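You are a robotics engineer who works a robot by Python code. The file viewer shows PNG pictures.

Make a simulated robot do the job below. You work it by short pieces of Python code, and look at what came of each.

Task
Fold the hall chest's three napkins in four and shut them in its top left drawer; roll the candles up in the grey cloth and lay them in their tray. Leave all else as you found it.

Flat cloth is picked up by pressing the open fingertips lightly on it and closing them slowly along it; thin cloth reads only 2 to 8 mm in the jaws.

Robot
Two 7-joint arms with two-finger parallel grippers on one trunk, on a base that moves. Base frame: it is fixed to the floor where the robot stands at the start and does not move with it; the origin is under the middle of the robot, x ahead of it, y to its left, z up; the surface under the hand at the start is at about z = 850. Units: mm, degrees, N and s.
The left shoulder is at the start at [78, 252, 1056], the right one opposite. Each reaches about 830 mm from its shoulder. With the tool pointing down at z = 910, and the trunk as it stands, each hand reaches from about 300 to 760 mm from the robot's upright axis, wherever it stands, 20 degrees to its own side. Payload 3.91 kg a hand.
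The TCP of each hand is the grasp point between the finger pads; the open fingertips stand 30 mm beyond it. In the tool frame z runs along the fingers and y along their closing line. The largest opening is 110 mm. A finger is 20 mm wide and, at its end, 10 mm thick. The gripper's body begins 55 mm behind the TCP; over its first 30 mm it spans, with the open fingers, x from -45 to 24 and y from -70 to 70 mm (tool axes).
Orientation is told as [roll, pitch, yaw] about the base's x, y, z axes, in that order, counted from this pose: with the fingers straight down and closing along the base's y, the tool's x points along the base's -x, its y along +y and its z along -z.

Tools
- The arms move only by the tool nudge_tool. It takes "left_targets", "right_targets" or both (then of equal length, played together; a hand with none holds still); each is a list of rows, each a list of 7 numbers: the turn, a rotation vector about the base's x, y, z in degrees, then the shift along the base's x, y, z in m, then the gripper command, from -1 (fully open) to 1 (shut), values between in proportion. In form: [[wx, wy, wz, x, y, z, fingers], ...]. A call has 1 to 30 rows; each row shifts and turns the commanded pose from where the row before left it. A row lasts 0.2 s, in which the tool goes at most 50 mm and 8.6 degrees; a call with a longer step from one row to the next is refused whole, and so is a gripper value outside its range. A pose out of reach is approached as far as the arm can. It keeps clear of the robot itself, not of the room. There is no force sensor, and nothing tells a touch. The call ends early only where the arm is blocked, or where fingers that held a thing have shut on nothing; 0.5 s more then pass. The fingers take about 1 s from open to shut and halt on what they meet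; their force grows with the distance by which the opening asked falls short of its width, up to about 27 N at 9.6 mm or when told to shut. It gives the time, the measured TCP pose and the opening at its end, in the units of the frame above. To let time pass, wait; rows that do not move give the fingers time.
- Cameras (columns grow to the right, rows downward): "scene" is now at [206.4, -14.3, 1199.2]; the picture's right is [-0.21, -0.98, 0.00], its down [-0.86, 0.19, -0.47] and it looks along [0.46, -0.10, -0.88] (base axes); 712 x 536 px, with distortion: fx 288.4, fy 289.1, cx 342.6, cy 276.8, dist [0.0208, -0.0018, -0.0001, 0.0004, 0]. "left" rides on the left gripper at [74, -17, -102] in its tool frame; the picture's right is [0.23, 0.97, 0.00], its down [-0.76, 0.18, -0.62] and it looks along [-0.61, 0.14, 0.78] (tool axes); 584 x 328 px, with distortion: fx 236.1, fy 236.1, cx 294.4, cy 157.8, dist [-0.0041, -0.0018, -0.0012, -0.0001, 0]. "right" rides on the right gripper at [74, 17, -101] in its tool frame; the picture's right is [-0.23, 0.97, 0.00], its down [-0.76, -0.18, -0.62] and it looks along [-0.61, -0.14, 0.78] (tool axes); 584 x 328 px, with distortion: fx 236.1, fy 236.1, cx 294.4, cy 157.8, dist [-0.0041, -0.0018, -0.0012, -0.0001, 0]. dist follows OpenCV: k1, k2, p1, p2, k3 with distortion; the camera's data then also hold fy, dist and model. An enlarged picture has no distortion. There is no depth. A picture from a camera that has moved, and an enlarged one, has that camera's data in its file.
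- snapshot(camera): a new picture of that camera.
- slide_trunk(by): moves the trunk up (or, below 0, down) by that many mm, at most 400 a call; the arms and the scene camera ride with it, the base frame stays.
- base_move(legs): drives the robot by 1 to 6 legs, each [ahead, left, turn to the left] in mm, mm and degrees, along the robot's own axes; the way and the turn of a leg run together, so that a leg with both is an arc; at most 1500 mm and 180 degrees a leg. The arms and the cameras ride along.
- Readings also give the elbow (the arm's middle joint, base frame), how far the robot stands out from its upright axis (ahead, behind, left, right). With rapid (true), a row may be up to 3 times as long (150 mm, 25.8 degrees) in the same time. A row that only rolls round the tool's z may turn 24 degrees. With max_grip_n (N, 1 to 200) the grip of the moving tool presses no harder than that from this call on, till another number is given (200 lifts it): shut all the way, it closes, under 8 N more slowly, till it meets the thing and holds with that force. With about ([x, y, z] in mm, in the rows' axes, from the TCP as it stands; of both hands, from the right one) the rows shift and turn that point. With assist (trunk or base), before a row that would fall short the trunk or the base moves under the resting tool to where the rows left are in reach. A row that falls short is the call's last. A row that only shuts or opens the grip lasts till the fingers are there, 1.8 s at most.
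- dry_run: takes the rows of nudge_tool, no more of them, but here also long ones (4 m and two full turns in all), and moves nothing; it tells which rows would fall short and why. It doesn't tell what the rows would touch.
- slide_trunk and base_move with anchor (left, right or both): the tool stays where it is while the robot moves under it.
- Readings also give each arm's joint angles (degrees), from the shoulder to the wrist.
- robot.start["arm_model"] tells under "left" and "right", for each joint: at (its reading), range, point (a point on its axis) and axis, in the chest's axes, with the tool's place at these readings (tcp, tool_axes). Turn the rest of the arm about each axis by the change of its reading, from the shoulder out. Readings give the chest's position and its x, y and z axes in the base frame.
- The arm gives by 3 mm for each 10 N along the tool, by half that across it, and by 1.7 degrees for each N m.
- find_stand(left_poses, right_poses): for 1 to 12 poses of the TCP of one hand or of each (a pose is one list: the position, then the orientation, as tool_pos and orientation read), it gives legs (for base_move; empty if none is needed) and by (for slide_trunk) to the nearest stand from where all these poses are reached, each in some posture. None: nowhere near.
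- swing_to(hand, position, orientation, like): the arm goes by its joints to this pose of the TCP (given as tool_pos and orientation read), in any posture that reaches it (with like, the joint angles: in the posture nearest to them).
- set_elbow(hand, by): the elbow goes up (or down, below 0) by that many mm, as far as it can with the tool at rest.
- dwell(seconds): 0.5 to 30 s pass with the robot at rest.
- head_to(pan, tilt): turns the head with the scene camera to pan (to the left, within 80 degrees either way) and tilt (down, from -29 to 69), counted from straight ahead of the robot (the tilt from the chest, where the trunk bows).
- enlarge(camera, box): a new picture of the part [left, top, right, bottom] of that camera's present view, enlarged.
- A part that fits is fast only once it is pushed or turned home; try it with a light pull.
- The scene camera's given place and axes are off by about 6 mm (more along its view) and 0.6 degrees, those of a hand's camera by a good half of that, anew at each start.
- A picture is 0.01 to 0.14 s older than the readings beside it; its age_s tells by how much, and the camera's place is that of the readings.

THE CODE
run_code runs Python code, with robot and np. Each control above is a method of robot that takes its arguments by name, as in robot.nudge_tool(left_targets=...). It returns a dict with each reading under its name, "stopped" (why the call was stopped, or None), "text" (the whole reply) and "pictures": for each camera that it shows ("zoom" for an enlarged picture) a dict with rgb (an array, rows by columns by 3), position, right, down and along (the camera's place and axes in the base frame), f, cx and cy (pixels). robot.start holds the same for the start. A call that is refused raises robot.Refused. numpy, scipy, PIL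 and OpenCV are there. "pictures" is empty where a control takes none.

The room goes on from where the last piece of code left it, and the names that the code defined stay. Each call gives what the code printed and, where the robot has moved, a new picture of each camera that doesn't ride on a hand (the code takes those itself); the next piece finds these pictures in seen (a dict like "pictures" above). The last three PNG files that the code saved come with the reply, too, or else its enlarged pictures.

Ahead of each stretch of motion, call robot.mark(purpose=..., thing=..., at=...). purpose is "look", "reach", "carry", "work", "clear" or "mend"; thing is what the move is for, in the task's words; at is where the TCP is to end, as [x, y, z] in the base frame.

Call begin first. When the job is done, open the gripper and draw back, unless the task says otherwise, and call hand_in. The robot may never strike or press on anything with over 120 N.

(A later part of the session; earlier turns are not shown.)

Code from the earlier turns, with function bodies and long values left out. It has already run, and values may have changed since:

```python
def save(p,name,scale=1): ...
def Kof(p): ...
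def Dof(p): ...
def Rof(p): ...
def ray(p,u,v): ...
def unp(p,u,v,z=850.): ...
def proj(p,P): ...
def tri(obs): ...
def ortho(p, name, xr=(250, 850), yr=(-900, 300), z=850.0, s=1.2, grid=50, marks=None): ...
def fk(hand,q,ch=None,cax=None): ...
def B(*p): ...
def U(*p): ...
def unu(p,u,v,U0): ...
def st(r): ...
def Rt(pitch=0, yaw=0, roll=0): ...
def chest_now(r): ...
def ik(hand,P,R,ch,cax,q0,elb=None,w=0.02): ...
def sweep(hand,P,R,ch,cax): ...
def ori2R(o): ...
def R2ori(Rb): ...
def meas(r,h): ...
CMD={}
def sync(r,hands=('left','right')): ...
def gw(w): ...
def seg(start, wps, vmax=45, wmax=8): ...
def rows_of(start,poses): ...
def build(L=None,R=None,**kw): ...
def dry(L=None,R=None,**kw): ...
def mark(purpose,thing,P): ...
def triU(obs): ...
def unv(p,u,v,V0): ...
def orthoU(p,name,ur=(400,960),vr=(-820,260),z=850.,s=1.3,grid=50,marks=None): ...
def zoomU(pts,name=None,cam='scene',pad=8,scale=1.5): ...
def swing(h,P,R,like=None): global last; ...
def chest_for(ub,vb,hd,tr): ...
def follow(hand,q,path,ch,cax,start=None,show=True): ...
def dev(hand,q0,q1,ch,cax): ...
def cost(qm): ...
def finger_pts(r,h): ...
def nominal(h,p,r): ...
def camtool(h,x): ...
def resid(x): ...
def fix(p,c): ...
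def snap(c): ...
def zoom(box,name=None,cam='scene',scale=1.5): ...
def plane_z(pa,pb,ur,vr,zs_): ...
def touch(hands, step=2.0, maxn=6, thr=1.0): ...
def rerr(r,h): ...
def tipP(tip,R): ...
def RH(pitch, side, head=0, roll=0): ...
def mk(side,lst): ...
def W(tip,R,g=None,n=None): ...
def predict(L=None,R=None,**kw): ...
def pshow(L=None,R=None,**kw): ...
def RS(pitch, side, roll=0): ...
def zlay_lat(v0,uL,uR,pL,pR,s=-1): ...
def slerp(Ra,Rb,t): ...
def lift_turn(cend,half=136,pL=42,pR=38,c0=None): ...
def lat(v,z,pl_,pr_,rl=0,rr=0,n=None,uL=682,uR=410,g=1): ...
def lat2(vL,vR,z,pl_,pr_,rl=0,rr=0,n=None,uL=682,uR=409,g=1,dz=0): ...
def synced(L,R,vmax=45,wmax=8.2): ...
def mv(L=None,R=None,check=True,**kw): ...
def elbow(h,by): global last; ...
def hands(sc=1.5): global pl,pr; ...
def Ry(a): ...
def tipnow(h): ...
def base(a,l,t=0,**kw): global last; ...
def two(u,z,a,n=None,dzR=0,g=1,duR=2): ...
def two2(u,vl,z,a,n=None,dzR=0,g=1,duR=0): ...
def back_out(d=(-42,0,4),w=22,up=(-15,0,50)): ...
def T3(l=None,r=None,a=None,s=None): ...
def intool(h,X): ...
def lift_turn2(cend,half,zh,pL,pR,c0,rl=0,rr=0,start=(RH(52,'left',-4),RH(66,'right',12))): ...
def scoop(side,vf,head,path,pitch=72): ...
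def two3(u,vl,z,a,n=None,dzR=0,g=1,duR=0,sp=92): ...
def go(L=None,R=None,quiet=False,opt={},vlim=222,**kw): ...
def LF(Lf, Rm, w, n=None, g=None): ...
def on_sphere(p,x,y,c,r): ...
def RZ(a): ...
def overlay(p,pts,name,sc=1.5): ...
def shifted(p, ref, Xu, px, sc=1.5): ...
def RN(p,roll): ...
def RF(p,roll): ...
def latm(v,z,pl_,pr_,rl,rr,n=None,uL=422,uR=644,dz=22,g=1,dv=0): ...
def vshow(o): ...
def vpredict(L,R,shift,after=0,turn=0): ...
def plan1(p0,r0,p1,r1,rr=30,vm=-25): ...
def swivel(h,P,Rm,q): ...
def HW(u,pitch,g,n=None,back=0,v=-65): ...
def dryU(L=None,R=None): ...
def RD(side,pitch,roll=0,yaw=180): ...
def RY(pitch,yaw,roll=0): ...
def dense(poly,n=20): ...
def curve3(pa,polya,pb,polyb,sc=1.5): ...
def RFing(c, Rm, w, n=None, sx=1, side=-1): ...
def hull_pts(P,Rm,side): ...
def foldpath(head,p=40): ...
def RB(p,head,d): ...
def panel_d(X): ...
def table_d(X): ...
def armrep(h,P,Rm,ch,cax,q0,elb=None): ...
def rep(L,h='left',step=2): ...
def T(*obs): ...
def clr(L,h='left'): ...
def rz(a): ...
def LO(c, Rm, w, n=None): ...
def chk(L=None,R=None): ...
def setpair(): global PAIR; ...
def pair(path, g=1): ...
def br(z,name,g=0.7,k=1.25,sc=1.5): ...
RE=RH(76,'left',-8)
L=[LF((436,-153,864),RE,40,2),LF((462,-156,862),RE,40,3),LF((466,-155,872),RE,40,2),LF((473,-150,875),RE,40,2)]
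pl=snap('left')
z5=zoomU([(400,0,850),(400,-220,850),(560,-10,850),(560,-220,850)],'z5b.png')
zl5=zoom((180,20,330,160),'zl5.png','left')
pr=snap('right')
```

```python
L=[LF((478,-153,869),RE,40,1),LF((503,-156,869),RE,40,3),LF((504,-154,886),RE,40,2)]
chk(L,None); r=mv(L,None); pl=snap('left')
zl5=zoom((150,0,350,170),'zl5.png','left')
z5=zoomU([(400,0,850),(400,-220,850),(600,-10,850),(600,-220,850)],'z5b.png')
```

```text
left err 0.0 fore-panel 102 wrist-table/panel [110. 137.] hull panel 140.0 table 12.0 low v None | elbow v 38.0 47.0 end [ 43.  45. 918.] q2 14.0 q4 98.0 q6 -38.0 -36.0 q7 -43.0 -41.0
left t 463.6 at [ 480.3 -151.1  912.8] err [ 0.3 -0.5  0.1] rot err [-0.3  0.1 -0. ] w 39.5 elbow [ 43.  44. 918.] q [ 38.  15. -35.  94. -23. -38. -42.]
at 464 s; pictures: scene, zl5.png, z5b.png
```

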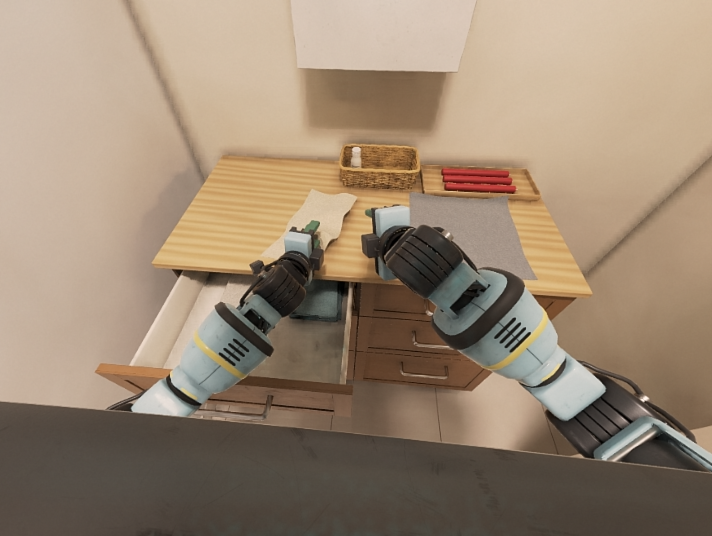

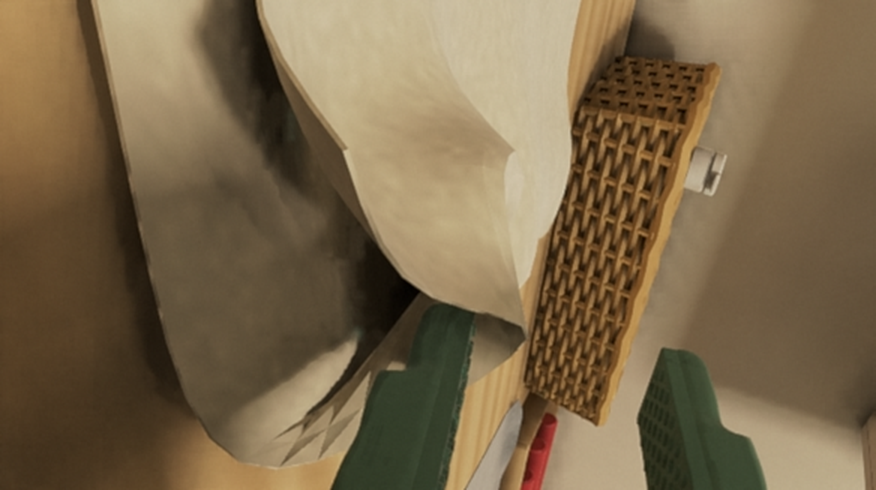

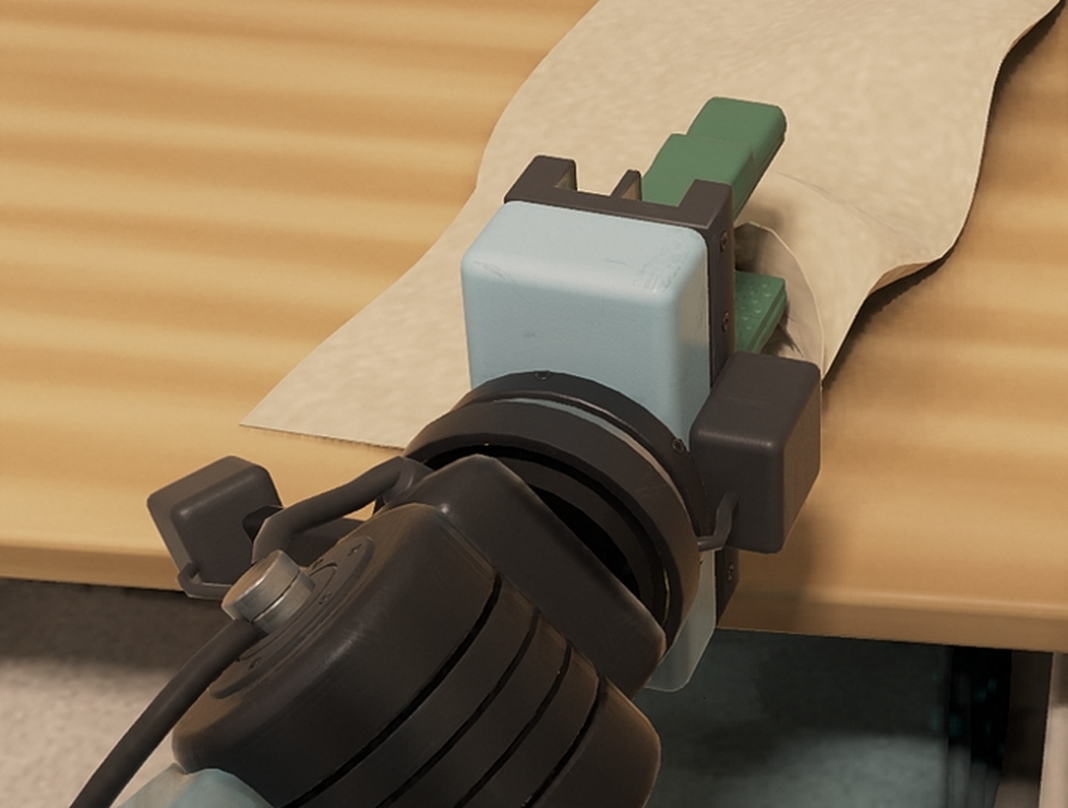

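```python
Rm=RH(55,'left',-15)
L=[LF((465,-150,888),RE,40,2),LO((450,-80,900),RH(64,'left',-12),44)]
chk(L,None); r=mv(L,None); pl=snap('left'); save(pl,'l0.png',1.5)
z5=zoomU([(400,30,850),(400,-270,850),(770,0,850),(770,-270,850)],'z5b.png')
```

```text
left err 0.0 fore-panel 113 wrist-table/panel [135. 148.] hull panel 132.0 table 32.0 low v None | elbow v 52.0 145.0 end [ 33. 145. 957.] q2 16.0 q4 111.0 q6 -52.0 -40.0 q7 -52.0 -43.0
left t 465.3 at [436.5 -78.  939.7] err [-0.  -0.9 -0.4] rot err [-0.1  0.  -0. ] w 44.1 elbow [ 34. 147. 959.] q [ 39.  34. -36. 111.   6. -52. -51.]
at 465 s; pictures: scene, l0.png, z5b.png
```

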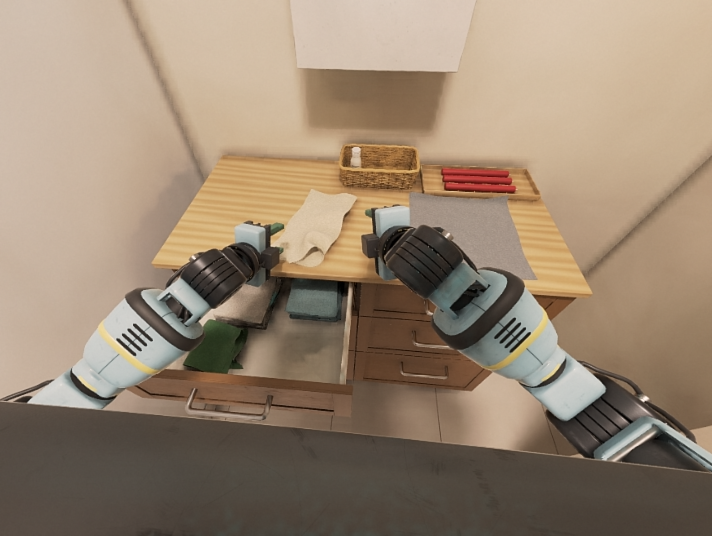

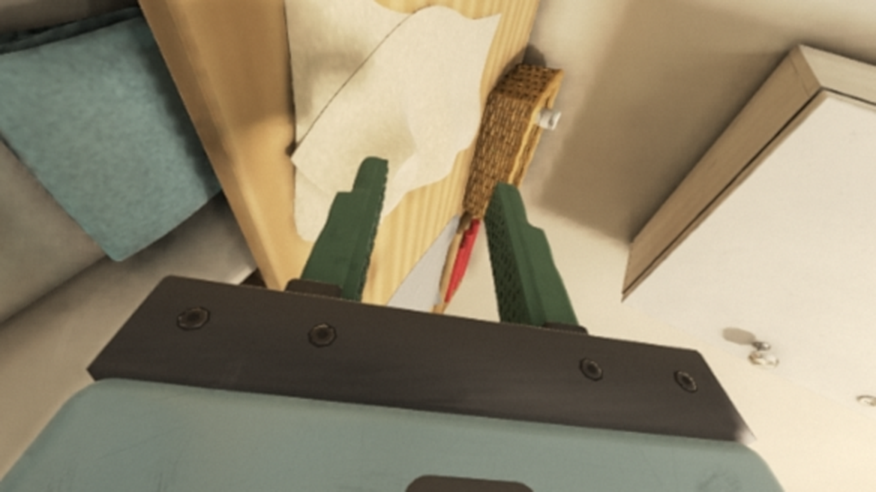

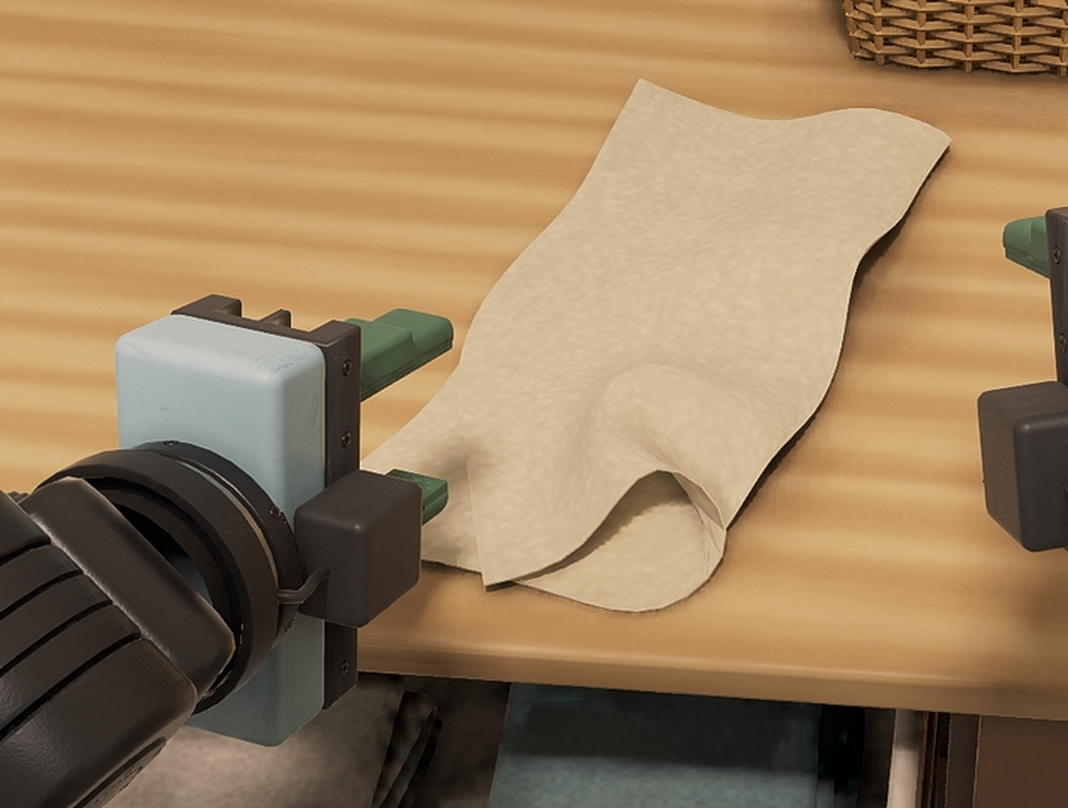

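```python
print(U(unp(pl,290/1.5,5/1.5,850)).round(),U(unp(pl,295/1.5,145/1.5,850)).round(),U(unp(pl,375/1.5,3/1.5,850)).round(),U(unp(pl,291/1.5,157/1.5,852)).round(),U(unp(z5,485/1.5,587/1.5,852)).round())
Rm=RH(52,'left',-10)
L=[LO((486,-48,875),Rm,44,3),LO((488,-48,853),Rm,44,2)]
chk(L,None); r=mv(L,None); touch(['left'],step=2.0,maxn=5,thr=0.7)
pl=snap('left'); save(pl,'l0.png',1.5)
```

```text
[472. -37. 850.] [460. -94. 850.] [527. -48. 850.] [454. -97. 852.] [ 457. -100.  852.]
left err 0.0 fore-panel 164 wrist-table/panel [137. 222.] hull panel 158.0 table 34.0 low v None | elbow v 139.0 148.0 end [ 74. 139. 977.] q2 33.0 q4 107.0 q6 -57.0 -54.0 q7 -59.0 -54.0
left t 466.8 at [483.3 -47.7 895.1] err [ 0.4 -0.6 -0. ] rot err [ 0.1 -0.1 -0. ] w 44.1 elbow [ 74. 139. 979.] q [ 48.  33. -39.  95.  19. -54. -58.]
left cmd 893.1 z 893.0 lag -0.1
left cmd 891.1 z 891.9 lag 0.8
at 468 s; pictures: scene, l0.png
```

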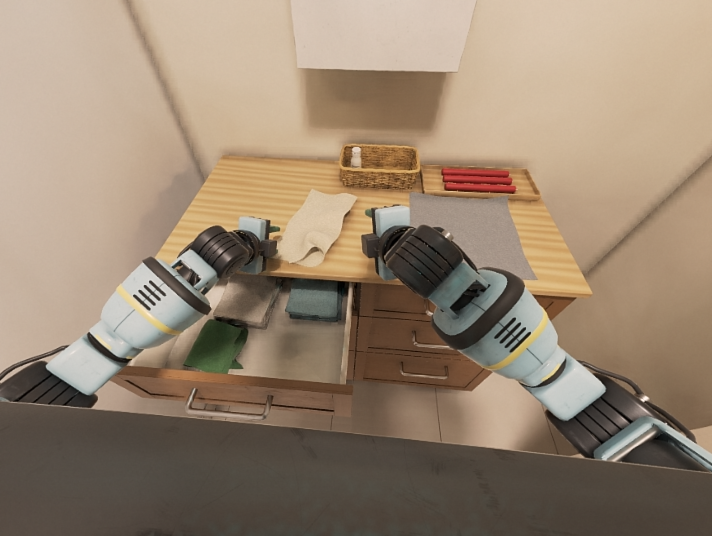

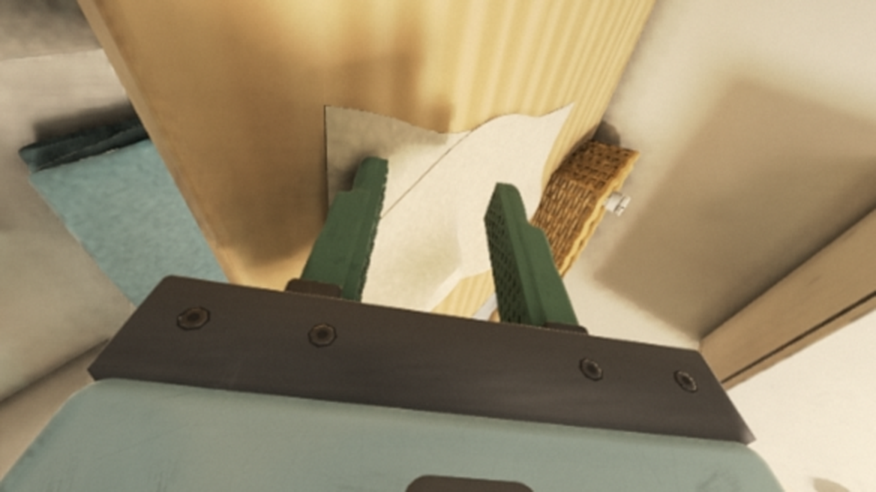

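```python
P=CMD['left']['P']
r=mv([(P+[-55,-28,0],None,None,8),(P+[-60,-26,20],None,None,1),(P+[-75,10,55],None,None,2)],None)
pl=snap('left'); save(pl,'l0.png',1.5)
z5=zoomU([(380,30,850),(380,-270,850),(740,0,850),(740,-270,850)],'z5b.png')
orthoU(z5,'o.png',(370,750),(-300,40),851.,2.3,50)
```

```text
left t 470.4 at [408.2 -37.1 945.9] err [ 0.3  0.  -0.2] rot err [ 0.1 -0.  -0. ] w 44.1 elbow [ 34. 185. 988.] q [ 42.  42. -34. 117.  20. -65. -53.]
at 470 s; pictures: scene, l0.png, z5b.png, o.png
```

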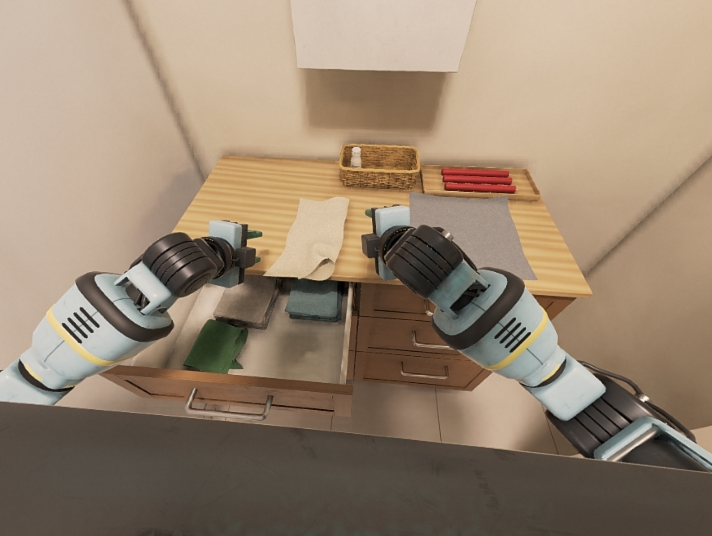

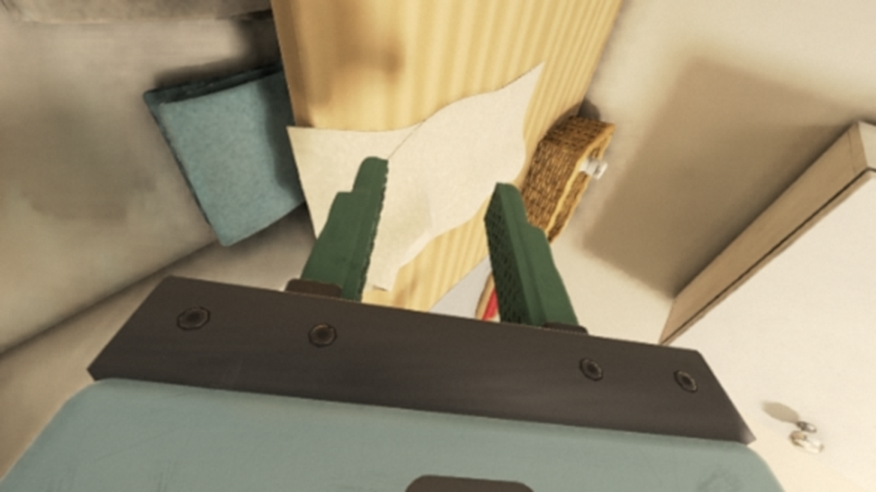

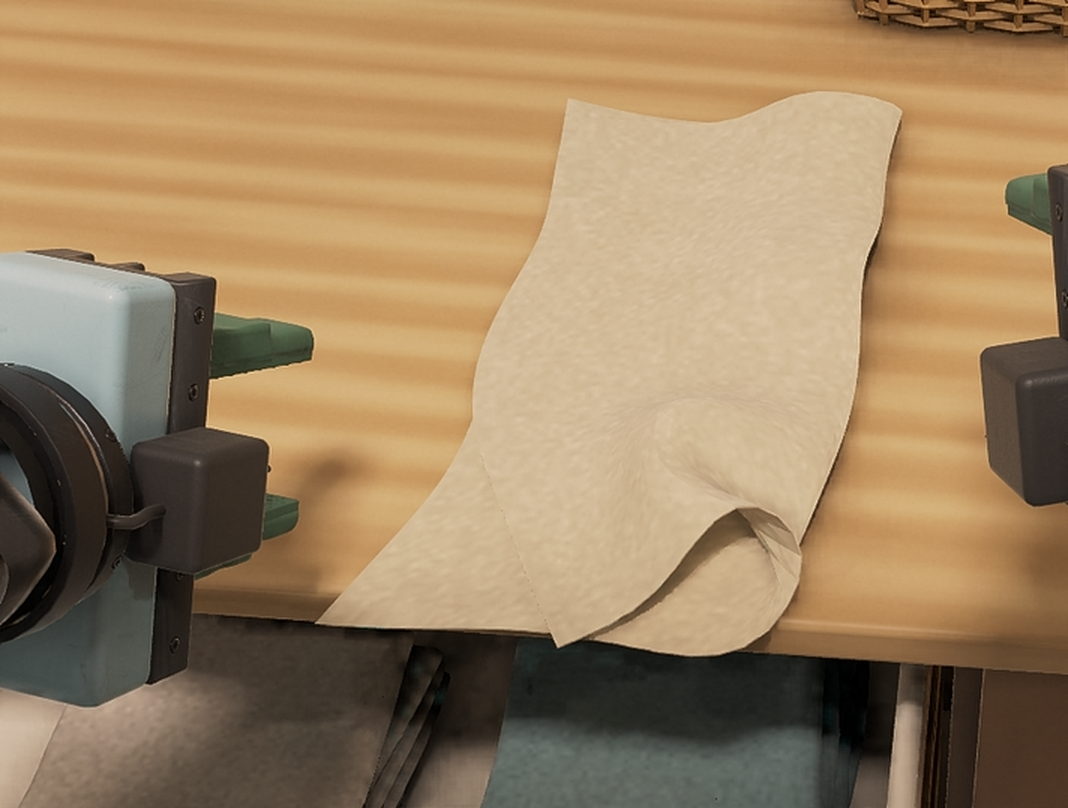

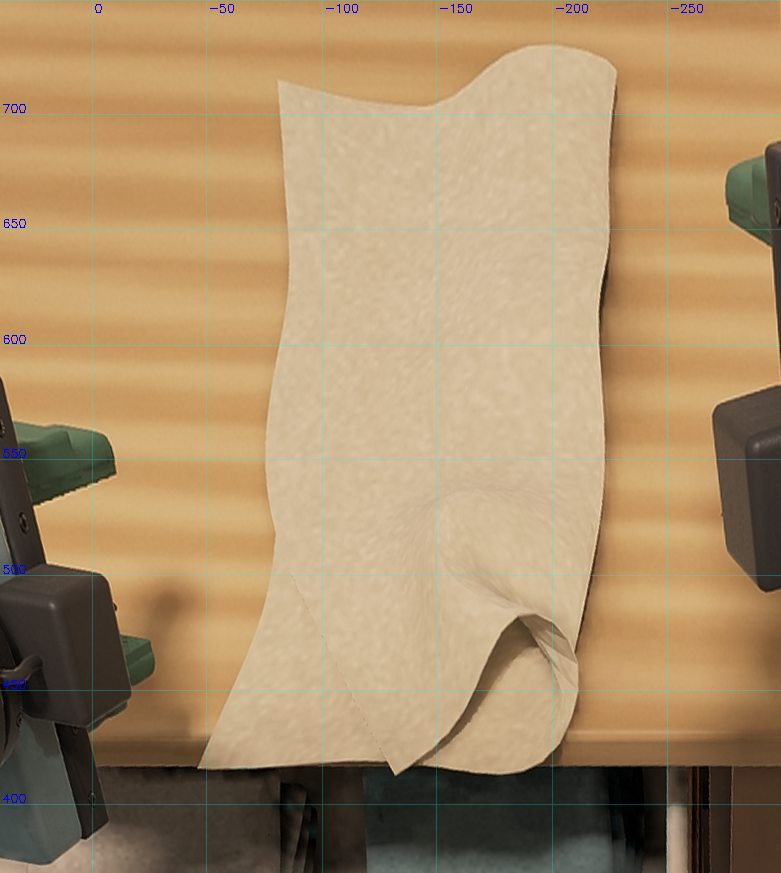

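```python
for x,y in [(317,623),(557,647),(700,657),(775,630),(742,508)]: print(U(unp(z5,x/1.5,y/1.5,850)).round())
print('left cam A',U(unp(pl,287/1.5,126/1.5,849)).round(), 'edge',U(unp(pl,283/1.5,20/1.5,848.4)).round(),U(unp(pl,297/1.5,105/1.5,848.4)).round())
RPl=RH(55,'left',-25); RPr=RH(55,'right',25)
L=[LO((425,-120,885),RPl,44,4),LO((434,-131,868),RPl,44,2)]
R=[LO((415,-205,890),RPr,44,4),LO((430,-186,868),RPr,44,2)]
chk(L,R); print(dryU(L,R))
mark('mend','beige napkin',LO((434,-131,852),RPl,44)[0])
r=mv(L,R); hands()
z6=zoomU([(390,-20,850),(390,-260,850),(560,-20,850),(560,-260,850)],'z6.png')
```

```text
[417. -46. 850.]
[ 414. -131.  850.]
[ 414. -181.  850.]
[ 428. -205.  850.]
[ 483. -187.  850.]
left cam A [413. -40. 849.] edge [422.   3. 848.] [421. -33. 848.]
left err 0.0 fore-panel 166 wrist-table/panel [169. 206.] hull panel 134.0 table 74.0 low v None | elbow v 143.0 178.0 end [ 61. 143. 971.] q2 34.0 q4 116.0 q6 -62.0 -52.0 q7 -63.0 -55.0
right err 0.0 fore-panel 188 wrist-table/panel [172. 204.] hull panel 131.0 table 77.0 low v None | elbow v -578.0 -515.0 end [ 126. -515.  963.] q2 2.0 q4 107.0 q6 -74.0 -61.0 q7 -49.0 -48.0
every row is in reach
left t 472.1 at [ 427.9 -128.4  909.7] err [ 0.6 -0.5 -0.1] rot err [0.  0.1 0.1] w 44.1 elbow [ 62. 144. 972.] q [ 46.  34. -44. 107.  22. -52. -63.]
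right t 472.1 at [ 423.7 -189.1  909.9] err [0.4 0.  0.1] rot err [ 0.  -0.1 -0.3] w 43.8 elbow [ 125. -514.  963.] q [ 56.   2. -59.  87.  -0. -61. -48.]
at 472 s; pictures: scene, l0.png, r0.png, z6.png
```

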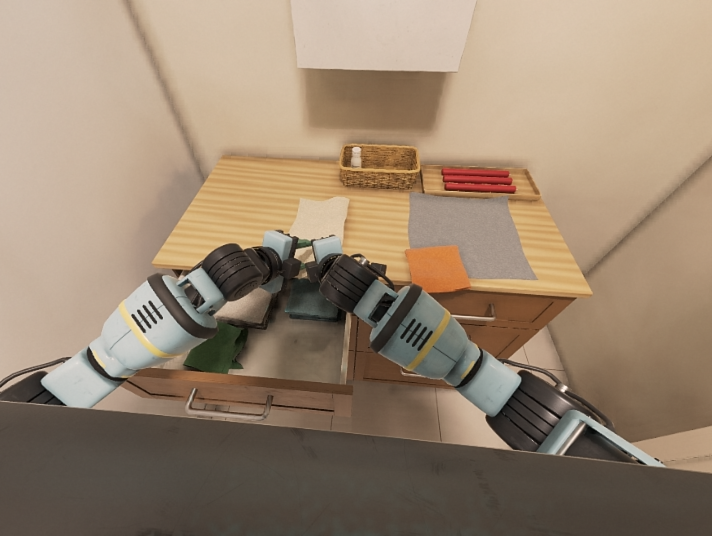

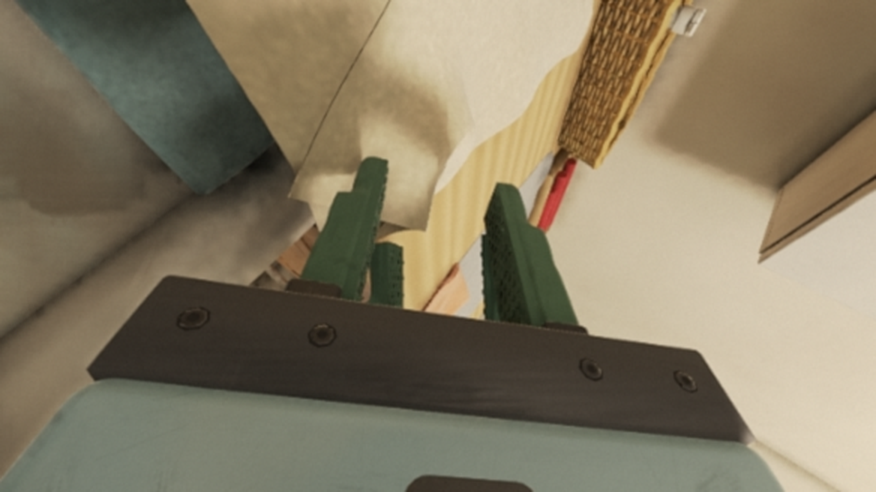

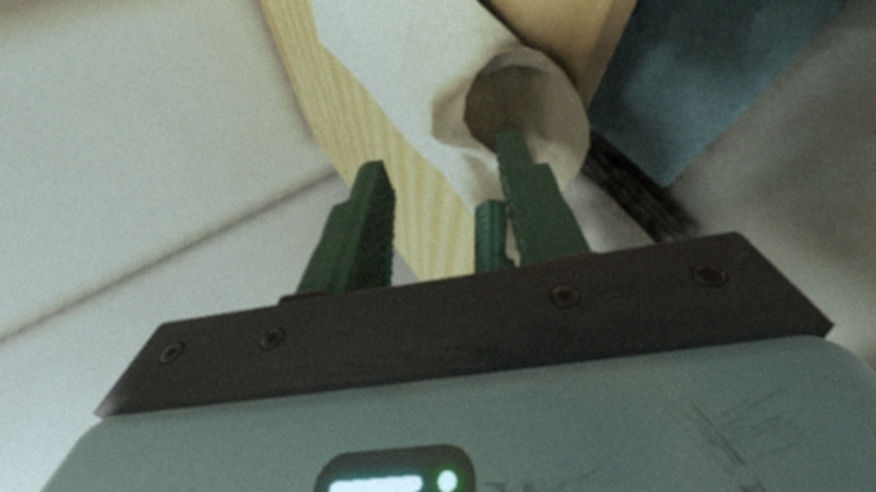

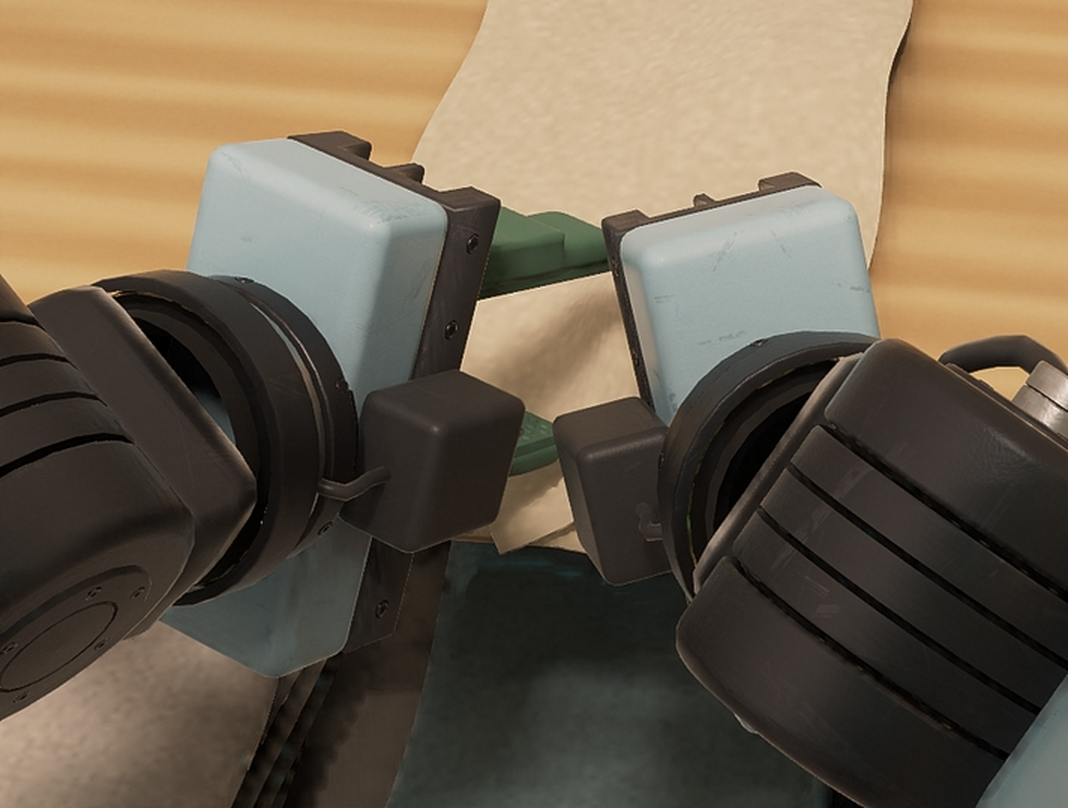

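```python
overlay(pl,[(434,-131,851),(438,-122,851),(430,-140,851)],'l0.png'); overlay(pr,[(430,-186,850),(434,-195,850),(426,-177,850)],'r0.png')
print('B in left cam',U(unp(pl,288/1.5,197/1.5,851)).round(),'lip in right cam',[U(unp(pr,x/1.5,y/1.5,849.5)).round() for x,y in [(590,130),(583,165),(560,70)]],'edge',[U(unp(pr,x/1.5,y/1.5,848.4)).round() for x,y in [(612,5),(585,70)]])
```

```text
B in left cam [ 407. -130.  851.] lip in right cam [array([ 415., -200.,  850.]), array([ 411., -185.,  850.]), array([ 435., -212.,  850.])] edge [array([ 426., -237.,  848.]), array([ 426., -217.,  848.])]
at 472 s; pictures: l0.png, r0.png
```

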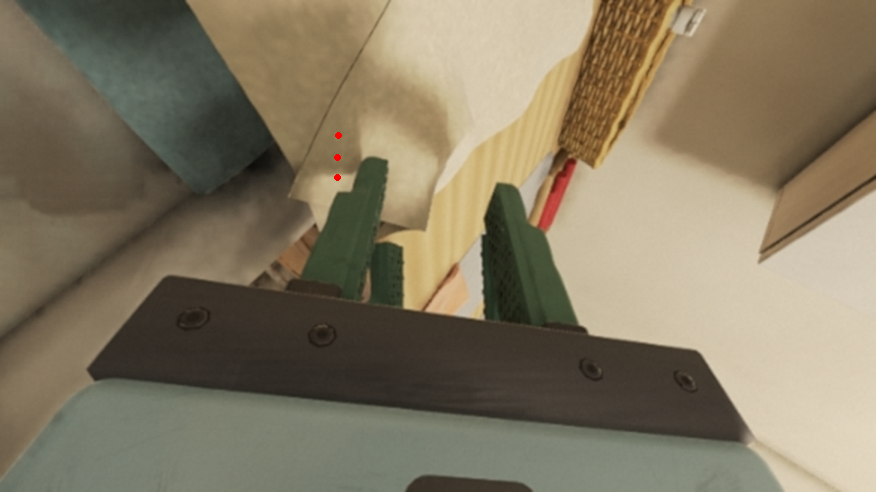

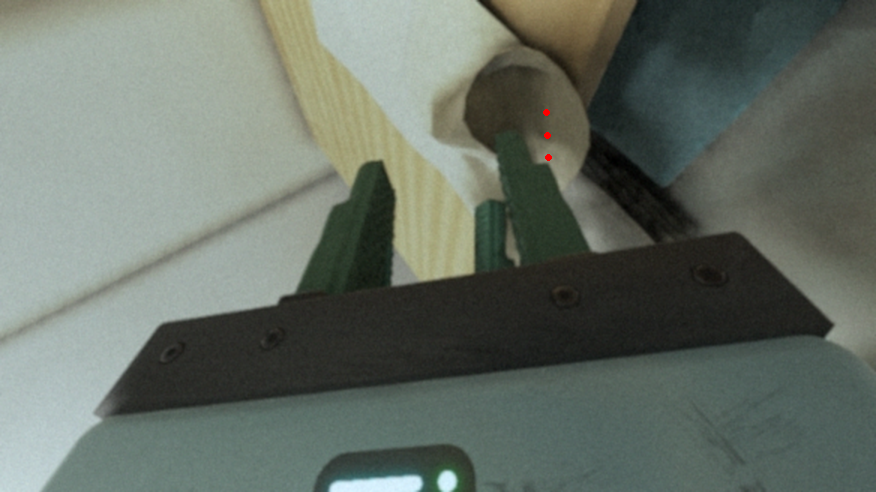

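```python
r=mv([LO((433,-130,854),RPl,44,2)],[LO((432,-187,853),RPr,44,2)])
touch(['left','right'],step=1.5,maxn=6,thr=0.6)
Pl,Pr=CMD['left']['P'],CMD['right']['P']
mark('work','beige napkin',Pl+[0,55,0])
r=mv([(Pl+[0,0,0.3],None,None,1),(Pl+[1,32,0.3],None,None,5)],[(Pr+[0,0,-0.8],None,None,1),(Pr+[0,-12,-0.8],None,None,5)]); hands()
z6=zoomU([(390,-20,850),(390,-260,850),(560,-20,850),(560,-260,850)],'z6.png')
```

```text
left t 473.0 at [ 426.5 -127.3  895.8] err [ 0.2 -0.5  0. ] rot err [0.1 0.2 0.1] w 44.1 elbow [ 57. 143. 969.] q [ 45.  34. -44. 106.  21. -50. -63.]
right t 473.0 at [ 425.8 -189.9  894.5] err [ 0.4  0.2 -0.3] rot err [-0.  -0.  -0.3] w 43.8 elbow [ 122. -514.  960.] q [ 55.   2. -59.  85.  -1. -59. -48.]
left cmd 894.3 z 894.8 lag 0.5
right cmd 893.3 z 893.3 lag 0.3
left cmd 892.8 z 893.1 lag 0.3
right cmd 891.8 z 890.9 lag -0.6
left cmd 891.3 z 892.1 lag 0.8
right cmd 890.3 z 890.1 lag 0.1
right cmd 888.8 z 889.1 lag 0.6
left t 476.8 at [427.3 -95.5 892.1] err [-0.1 -0.7  0.5] rot err [-0.2  0.1 -0. ] w 43.4 elbow [ 46. 163. 976.] q [ 43.  38. -42. 105.  25. -47. -66.]
right t 476.8 at [ 425.3 -200.3  888.9] err [-0.   1.8  0.9] rot err [ 0.3 -0.1 -0.1] w 43.4 elbow [ 119. -524.  956.] q [ 54.   4. -59.  86.  -1. -58. -48.]
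at 477 s; pictures: scene, l0.png, r0.png, z6.png
```

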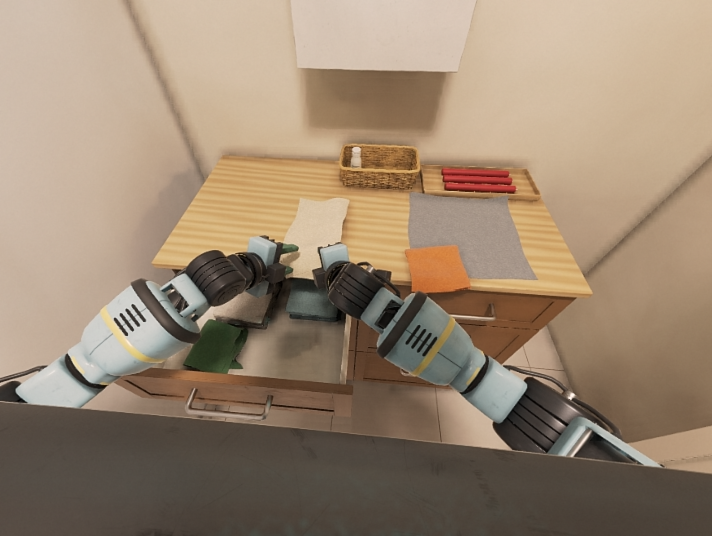

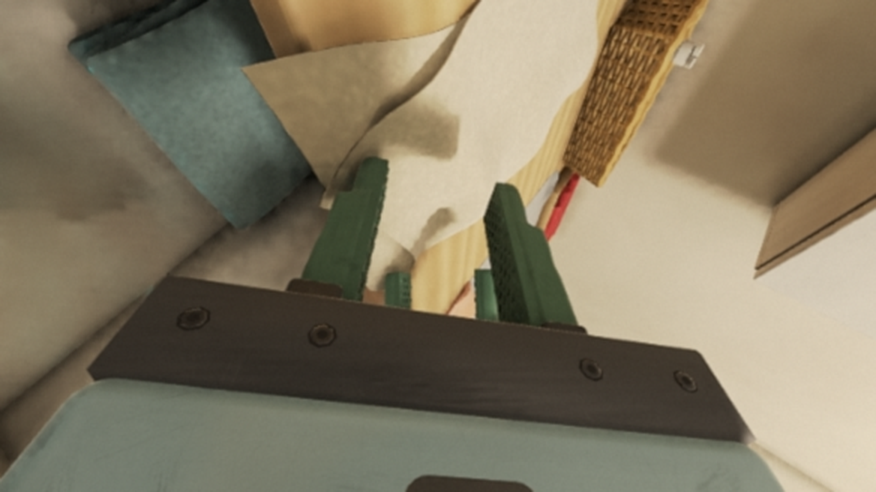

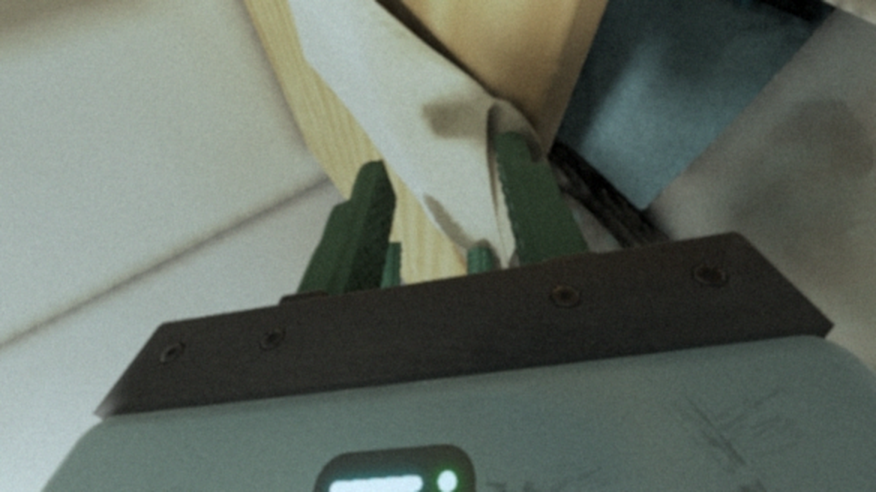

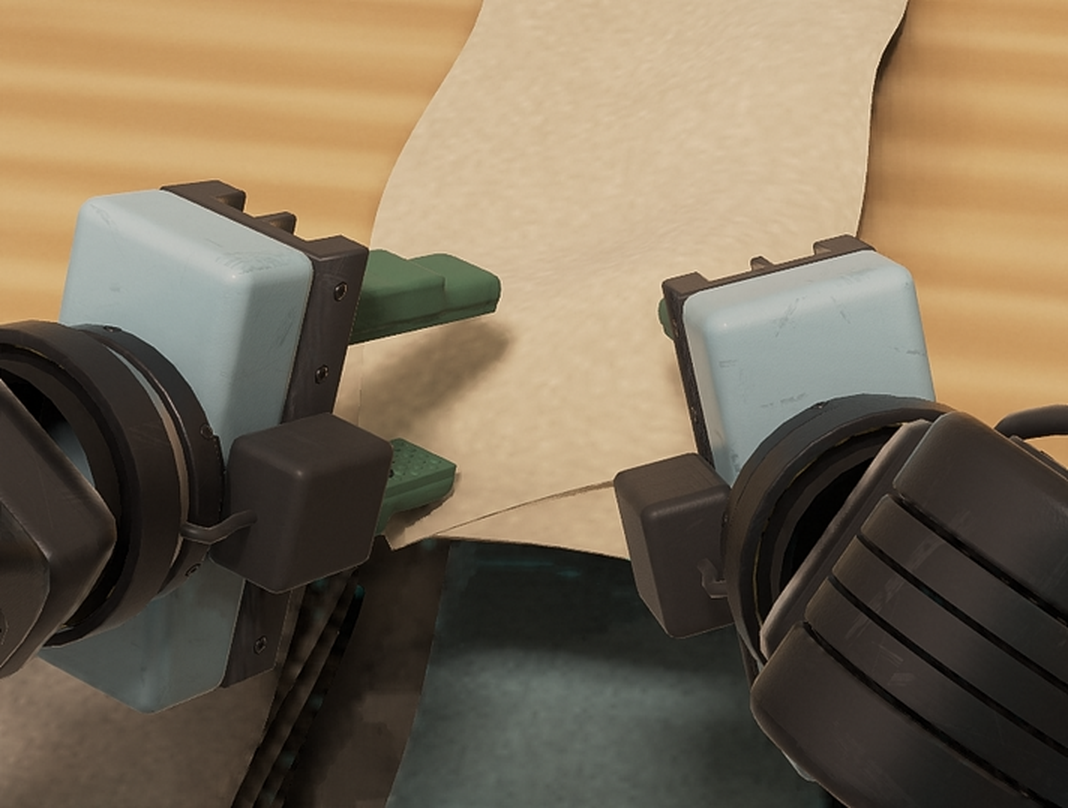

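```python
print('A',U(unp(pl,243/1.5,68/1.5,848)).round(),'B',U(unp(pl,320/1.5,206/1.5,850)).round(),U(unp(z6,392/1.5,549/1.5,850)).round())
print('top edge',[U(unp(z6,x/1.5,y/1.5,855)).round() for x,y in [(500,512),(612,482)]],'bottom edge',[U(unp(z6,x/1.5,y/1.5,849)).round() for x,y in [(450,538),(630,558)]])
zr5=zoom((290,40,400,190),None,'right'); br(zr5,'r0.png',0.7,1.2,1.5)
```

```text
A [411. -40. 848.] B [410. -94. 850.] [ 413. -102.  850.]
top edge [array([ 425., -130.,  855.]), array([ 438., -159.,  855.])] bottom edge [array([ 419., -116.,  849.]), array([ 416., -167.,  849.])]
at 477 s; pictures: r0.png
```

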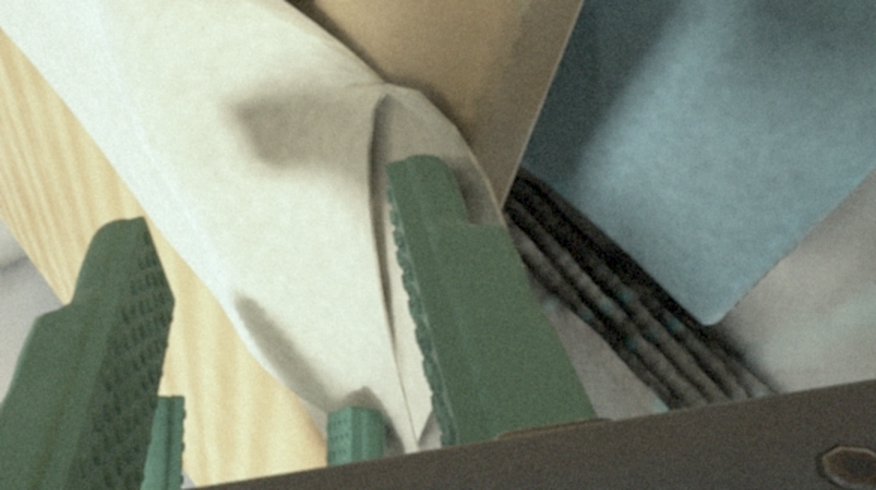

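```python
Pl,Pr=CMD['left']['P'],CMD['right']['P']
r=mv([(Pl+[0,28,0],None,None,6)],[(Pr+[0,-12,0],None,None,6)]); hands()
z6=zoomU([(390,-20,850),(390,-260,850),(560,-20,850),(560,-260,850)],'z6.png')
zr5=zoom((290,40,400,190),None,'right'); br(zr5,'r0.png',0.7,1.2,1.5)
```

```text
left t 478.9 at [427.  -66.9 892.4] err [-0.3 -0.1  0.8] rot err [ 0.  -0.   0.1] w 43.4 elbow [ 38. 182. 988.] q [ 43.  42. -41. 105.  29. -44. -67.]
right t 478.9 at [ 426.3 -213.7  887.9] err [ 0.9  0.4 -0.1] rot err [-0.  -0.  -0.3] w 43.8 elbow [ 118. -534.  955.] q [ 54.   6. -59.  88.   0. -58. -48.]
at 479 s; pictures: scene, l0.png, z6.png, r0.png
```

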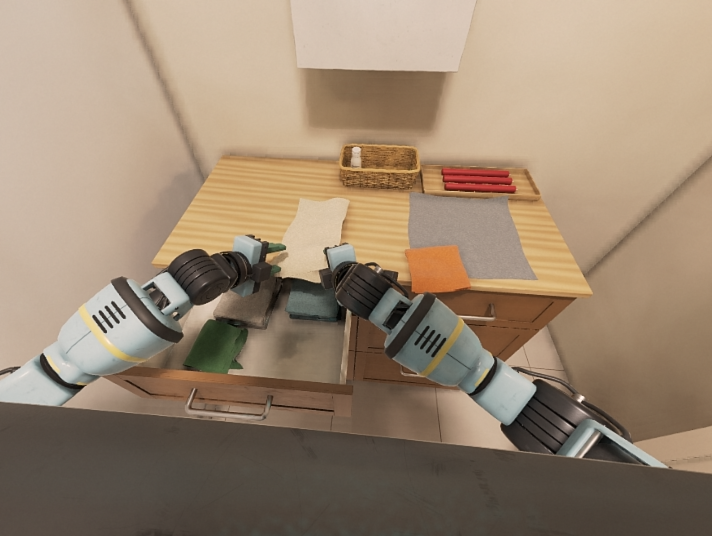

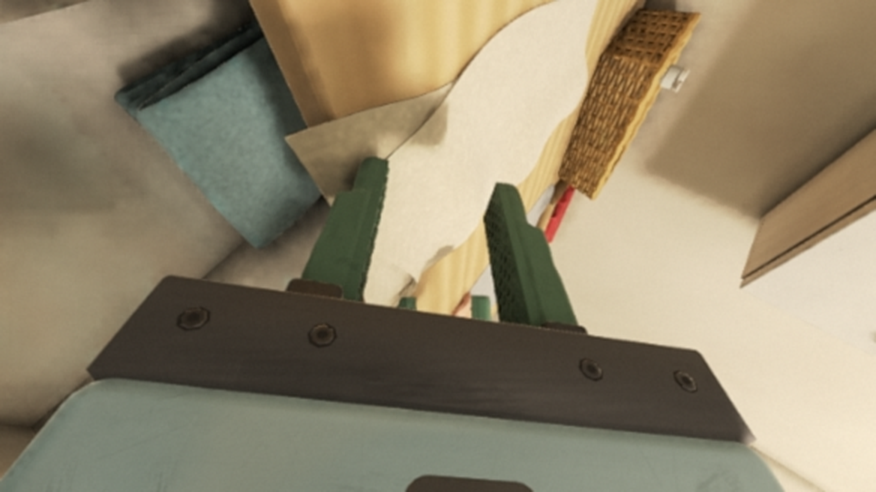

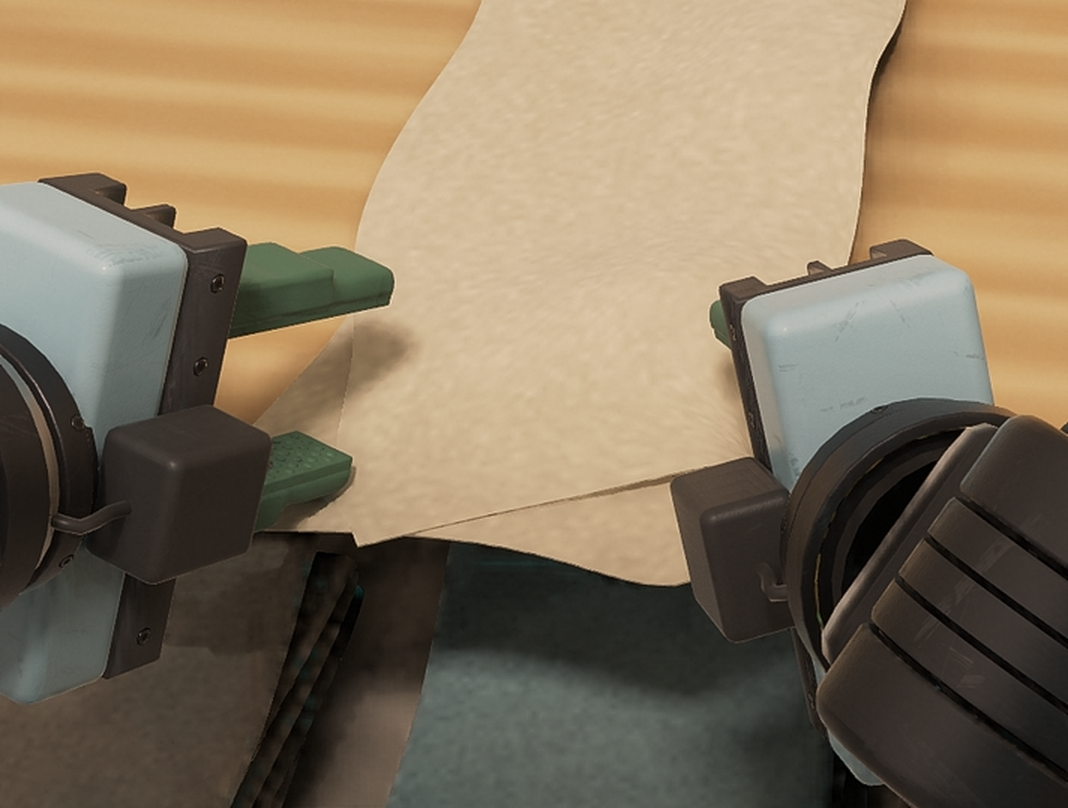

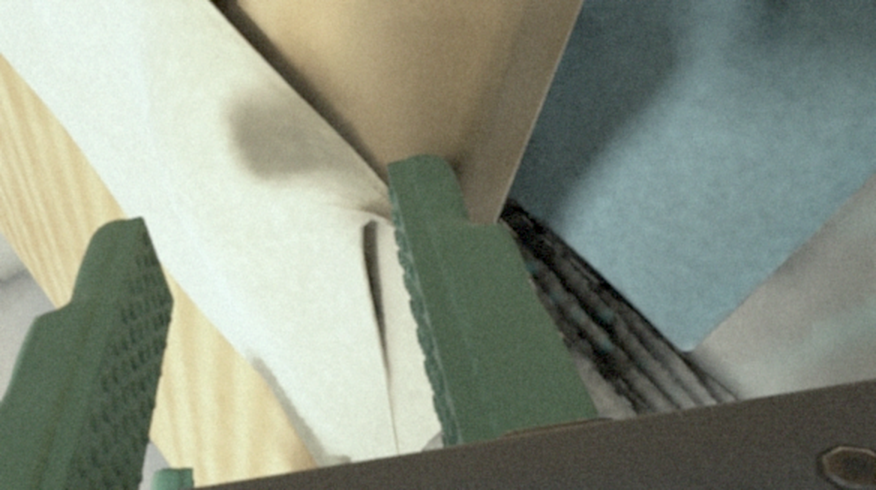

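```python
Pl,Pr=CMD['left']['P'],CMD['right']['P']
r=mv([(Pl+[-4,4,15],None,None,1),(Pl+[-40,40,45],None,None,2)],[(Pr+[-4,-4,15],None,None,1),(Pr+[-45,-45,35],None,None,2)]); hands()
z6=zoomU([(395,-120,850),(395,-250,850),(500,-120,850),(500,-250,850)],'z6.png')
z5=zoomU([(380,30,850),(380,-270,850),(740,0,850),(740,-270,850)],None)
orthoU(z5,'o.png',(370,750),(-300,40),851.,2.3,50)
uv=proj(pr,B(np.array([[435,-195,852.]])))[0]; print(uv)
zr5=zoom((uv[0]-45,max(0,uv[1]-35),uv[0]+45,uv[1]+35),None,'right'); br(zr5,'r0.png',0.9,1.05,1.5)
```

```text
Traceback (most recent call last):
  File "code270", line 3, in <module>
    r=mv([(Pl+[-4,4,15],None,None,1),(Pl+[-40,40,45],None,None,2)],[(Pr+[-4,-4,15],None,None,1),(Pr+[-45,-45,35],None,None,2)]); hands()
  File "code59", line 20, in mv
    return go(L,R,**kw)
  File "code96", line 11, in go
    return go1(L,R,quiet,opt,vlim,**kw)
  File "code41", line 15, in go
    raise RuntimeError('left elbow would reach v=%.0f; nothing moved'%o['E'][:,1].max())
RuntimeError: left elbow would reach v=232; nothing moved
at 479 s; pictures: scene
```

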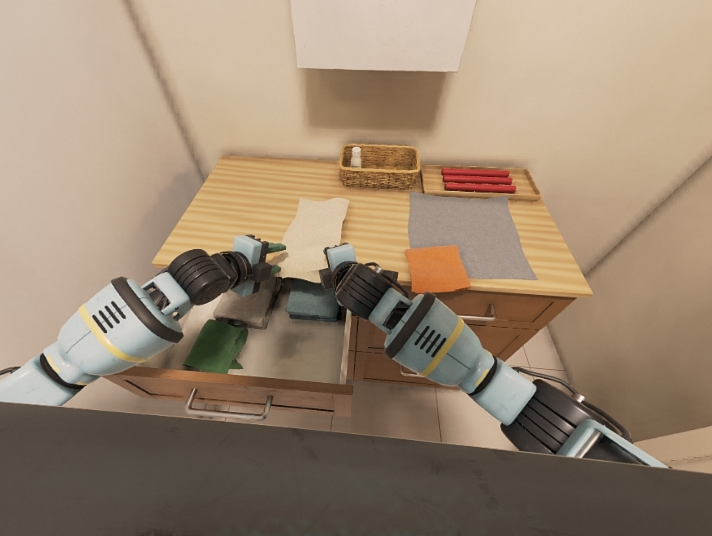

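```python
r=mv([(Pl+[-4,4,15],None,None,1),(Pl+[-30,18,30],RH(60,'left',-16),None,2)],[(Pr+[-4,-4,15],None,None,1),(Pr+[-45,-40,25],None,None,2)]); hands()
z6=zoomU([(395,-120,850),(395,-250,850),(500,-120,850),(500,-250,850)],'z6.png')
z5=zoomU([(380,30,850),(380,-270,850),(740,0,850),(740,-270,850)],None)
orthoU(z5,'o.png',(370,750),(-300,40),851.,2.3,50)
uv=proj(pr,B(np.array([[435,-195,852.]])))[0]; print(uv)
zr5=zoom((uv[0]-45,max(0,uv[1]-35),uv[0]+45,uv[1]+35),None,'right'); br(zr5,'r0.png',0.9,1.05,1.5)
```

```text
left t 480.1 at [397.7 -48.5 921.7] err [0.4 0.4 0.1] rot err [-0.2  0.1 -0. ] w 44.1 elbow [  1. 188. 975.] q [ 34.  43. -34. 117.  14. -49. -54.]
right t 480.1 at [ 380.5 -253.2  912.8] err [ 0.2  0.9 -0.2] rot err [-0.  -0.  -0.3] w 43.8 elbow [  97. -582.  944.] q [ 50.  13. -58. 105.   1. -66. -48.]
[310.14684805 105.60840101]
at 480 s; pictures: scene, z6.png, o.png, r0.png
```

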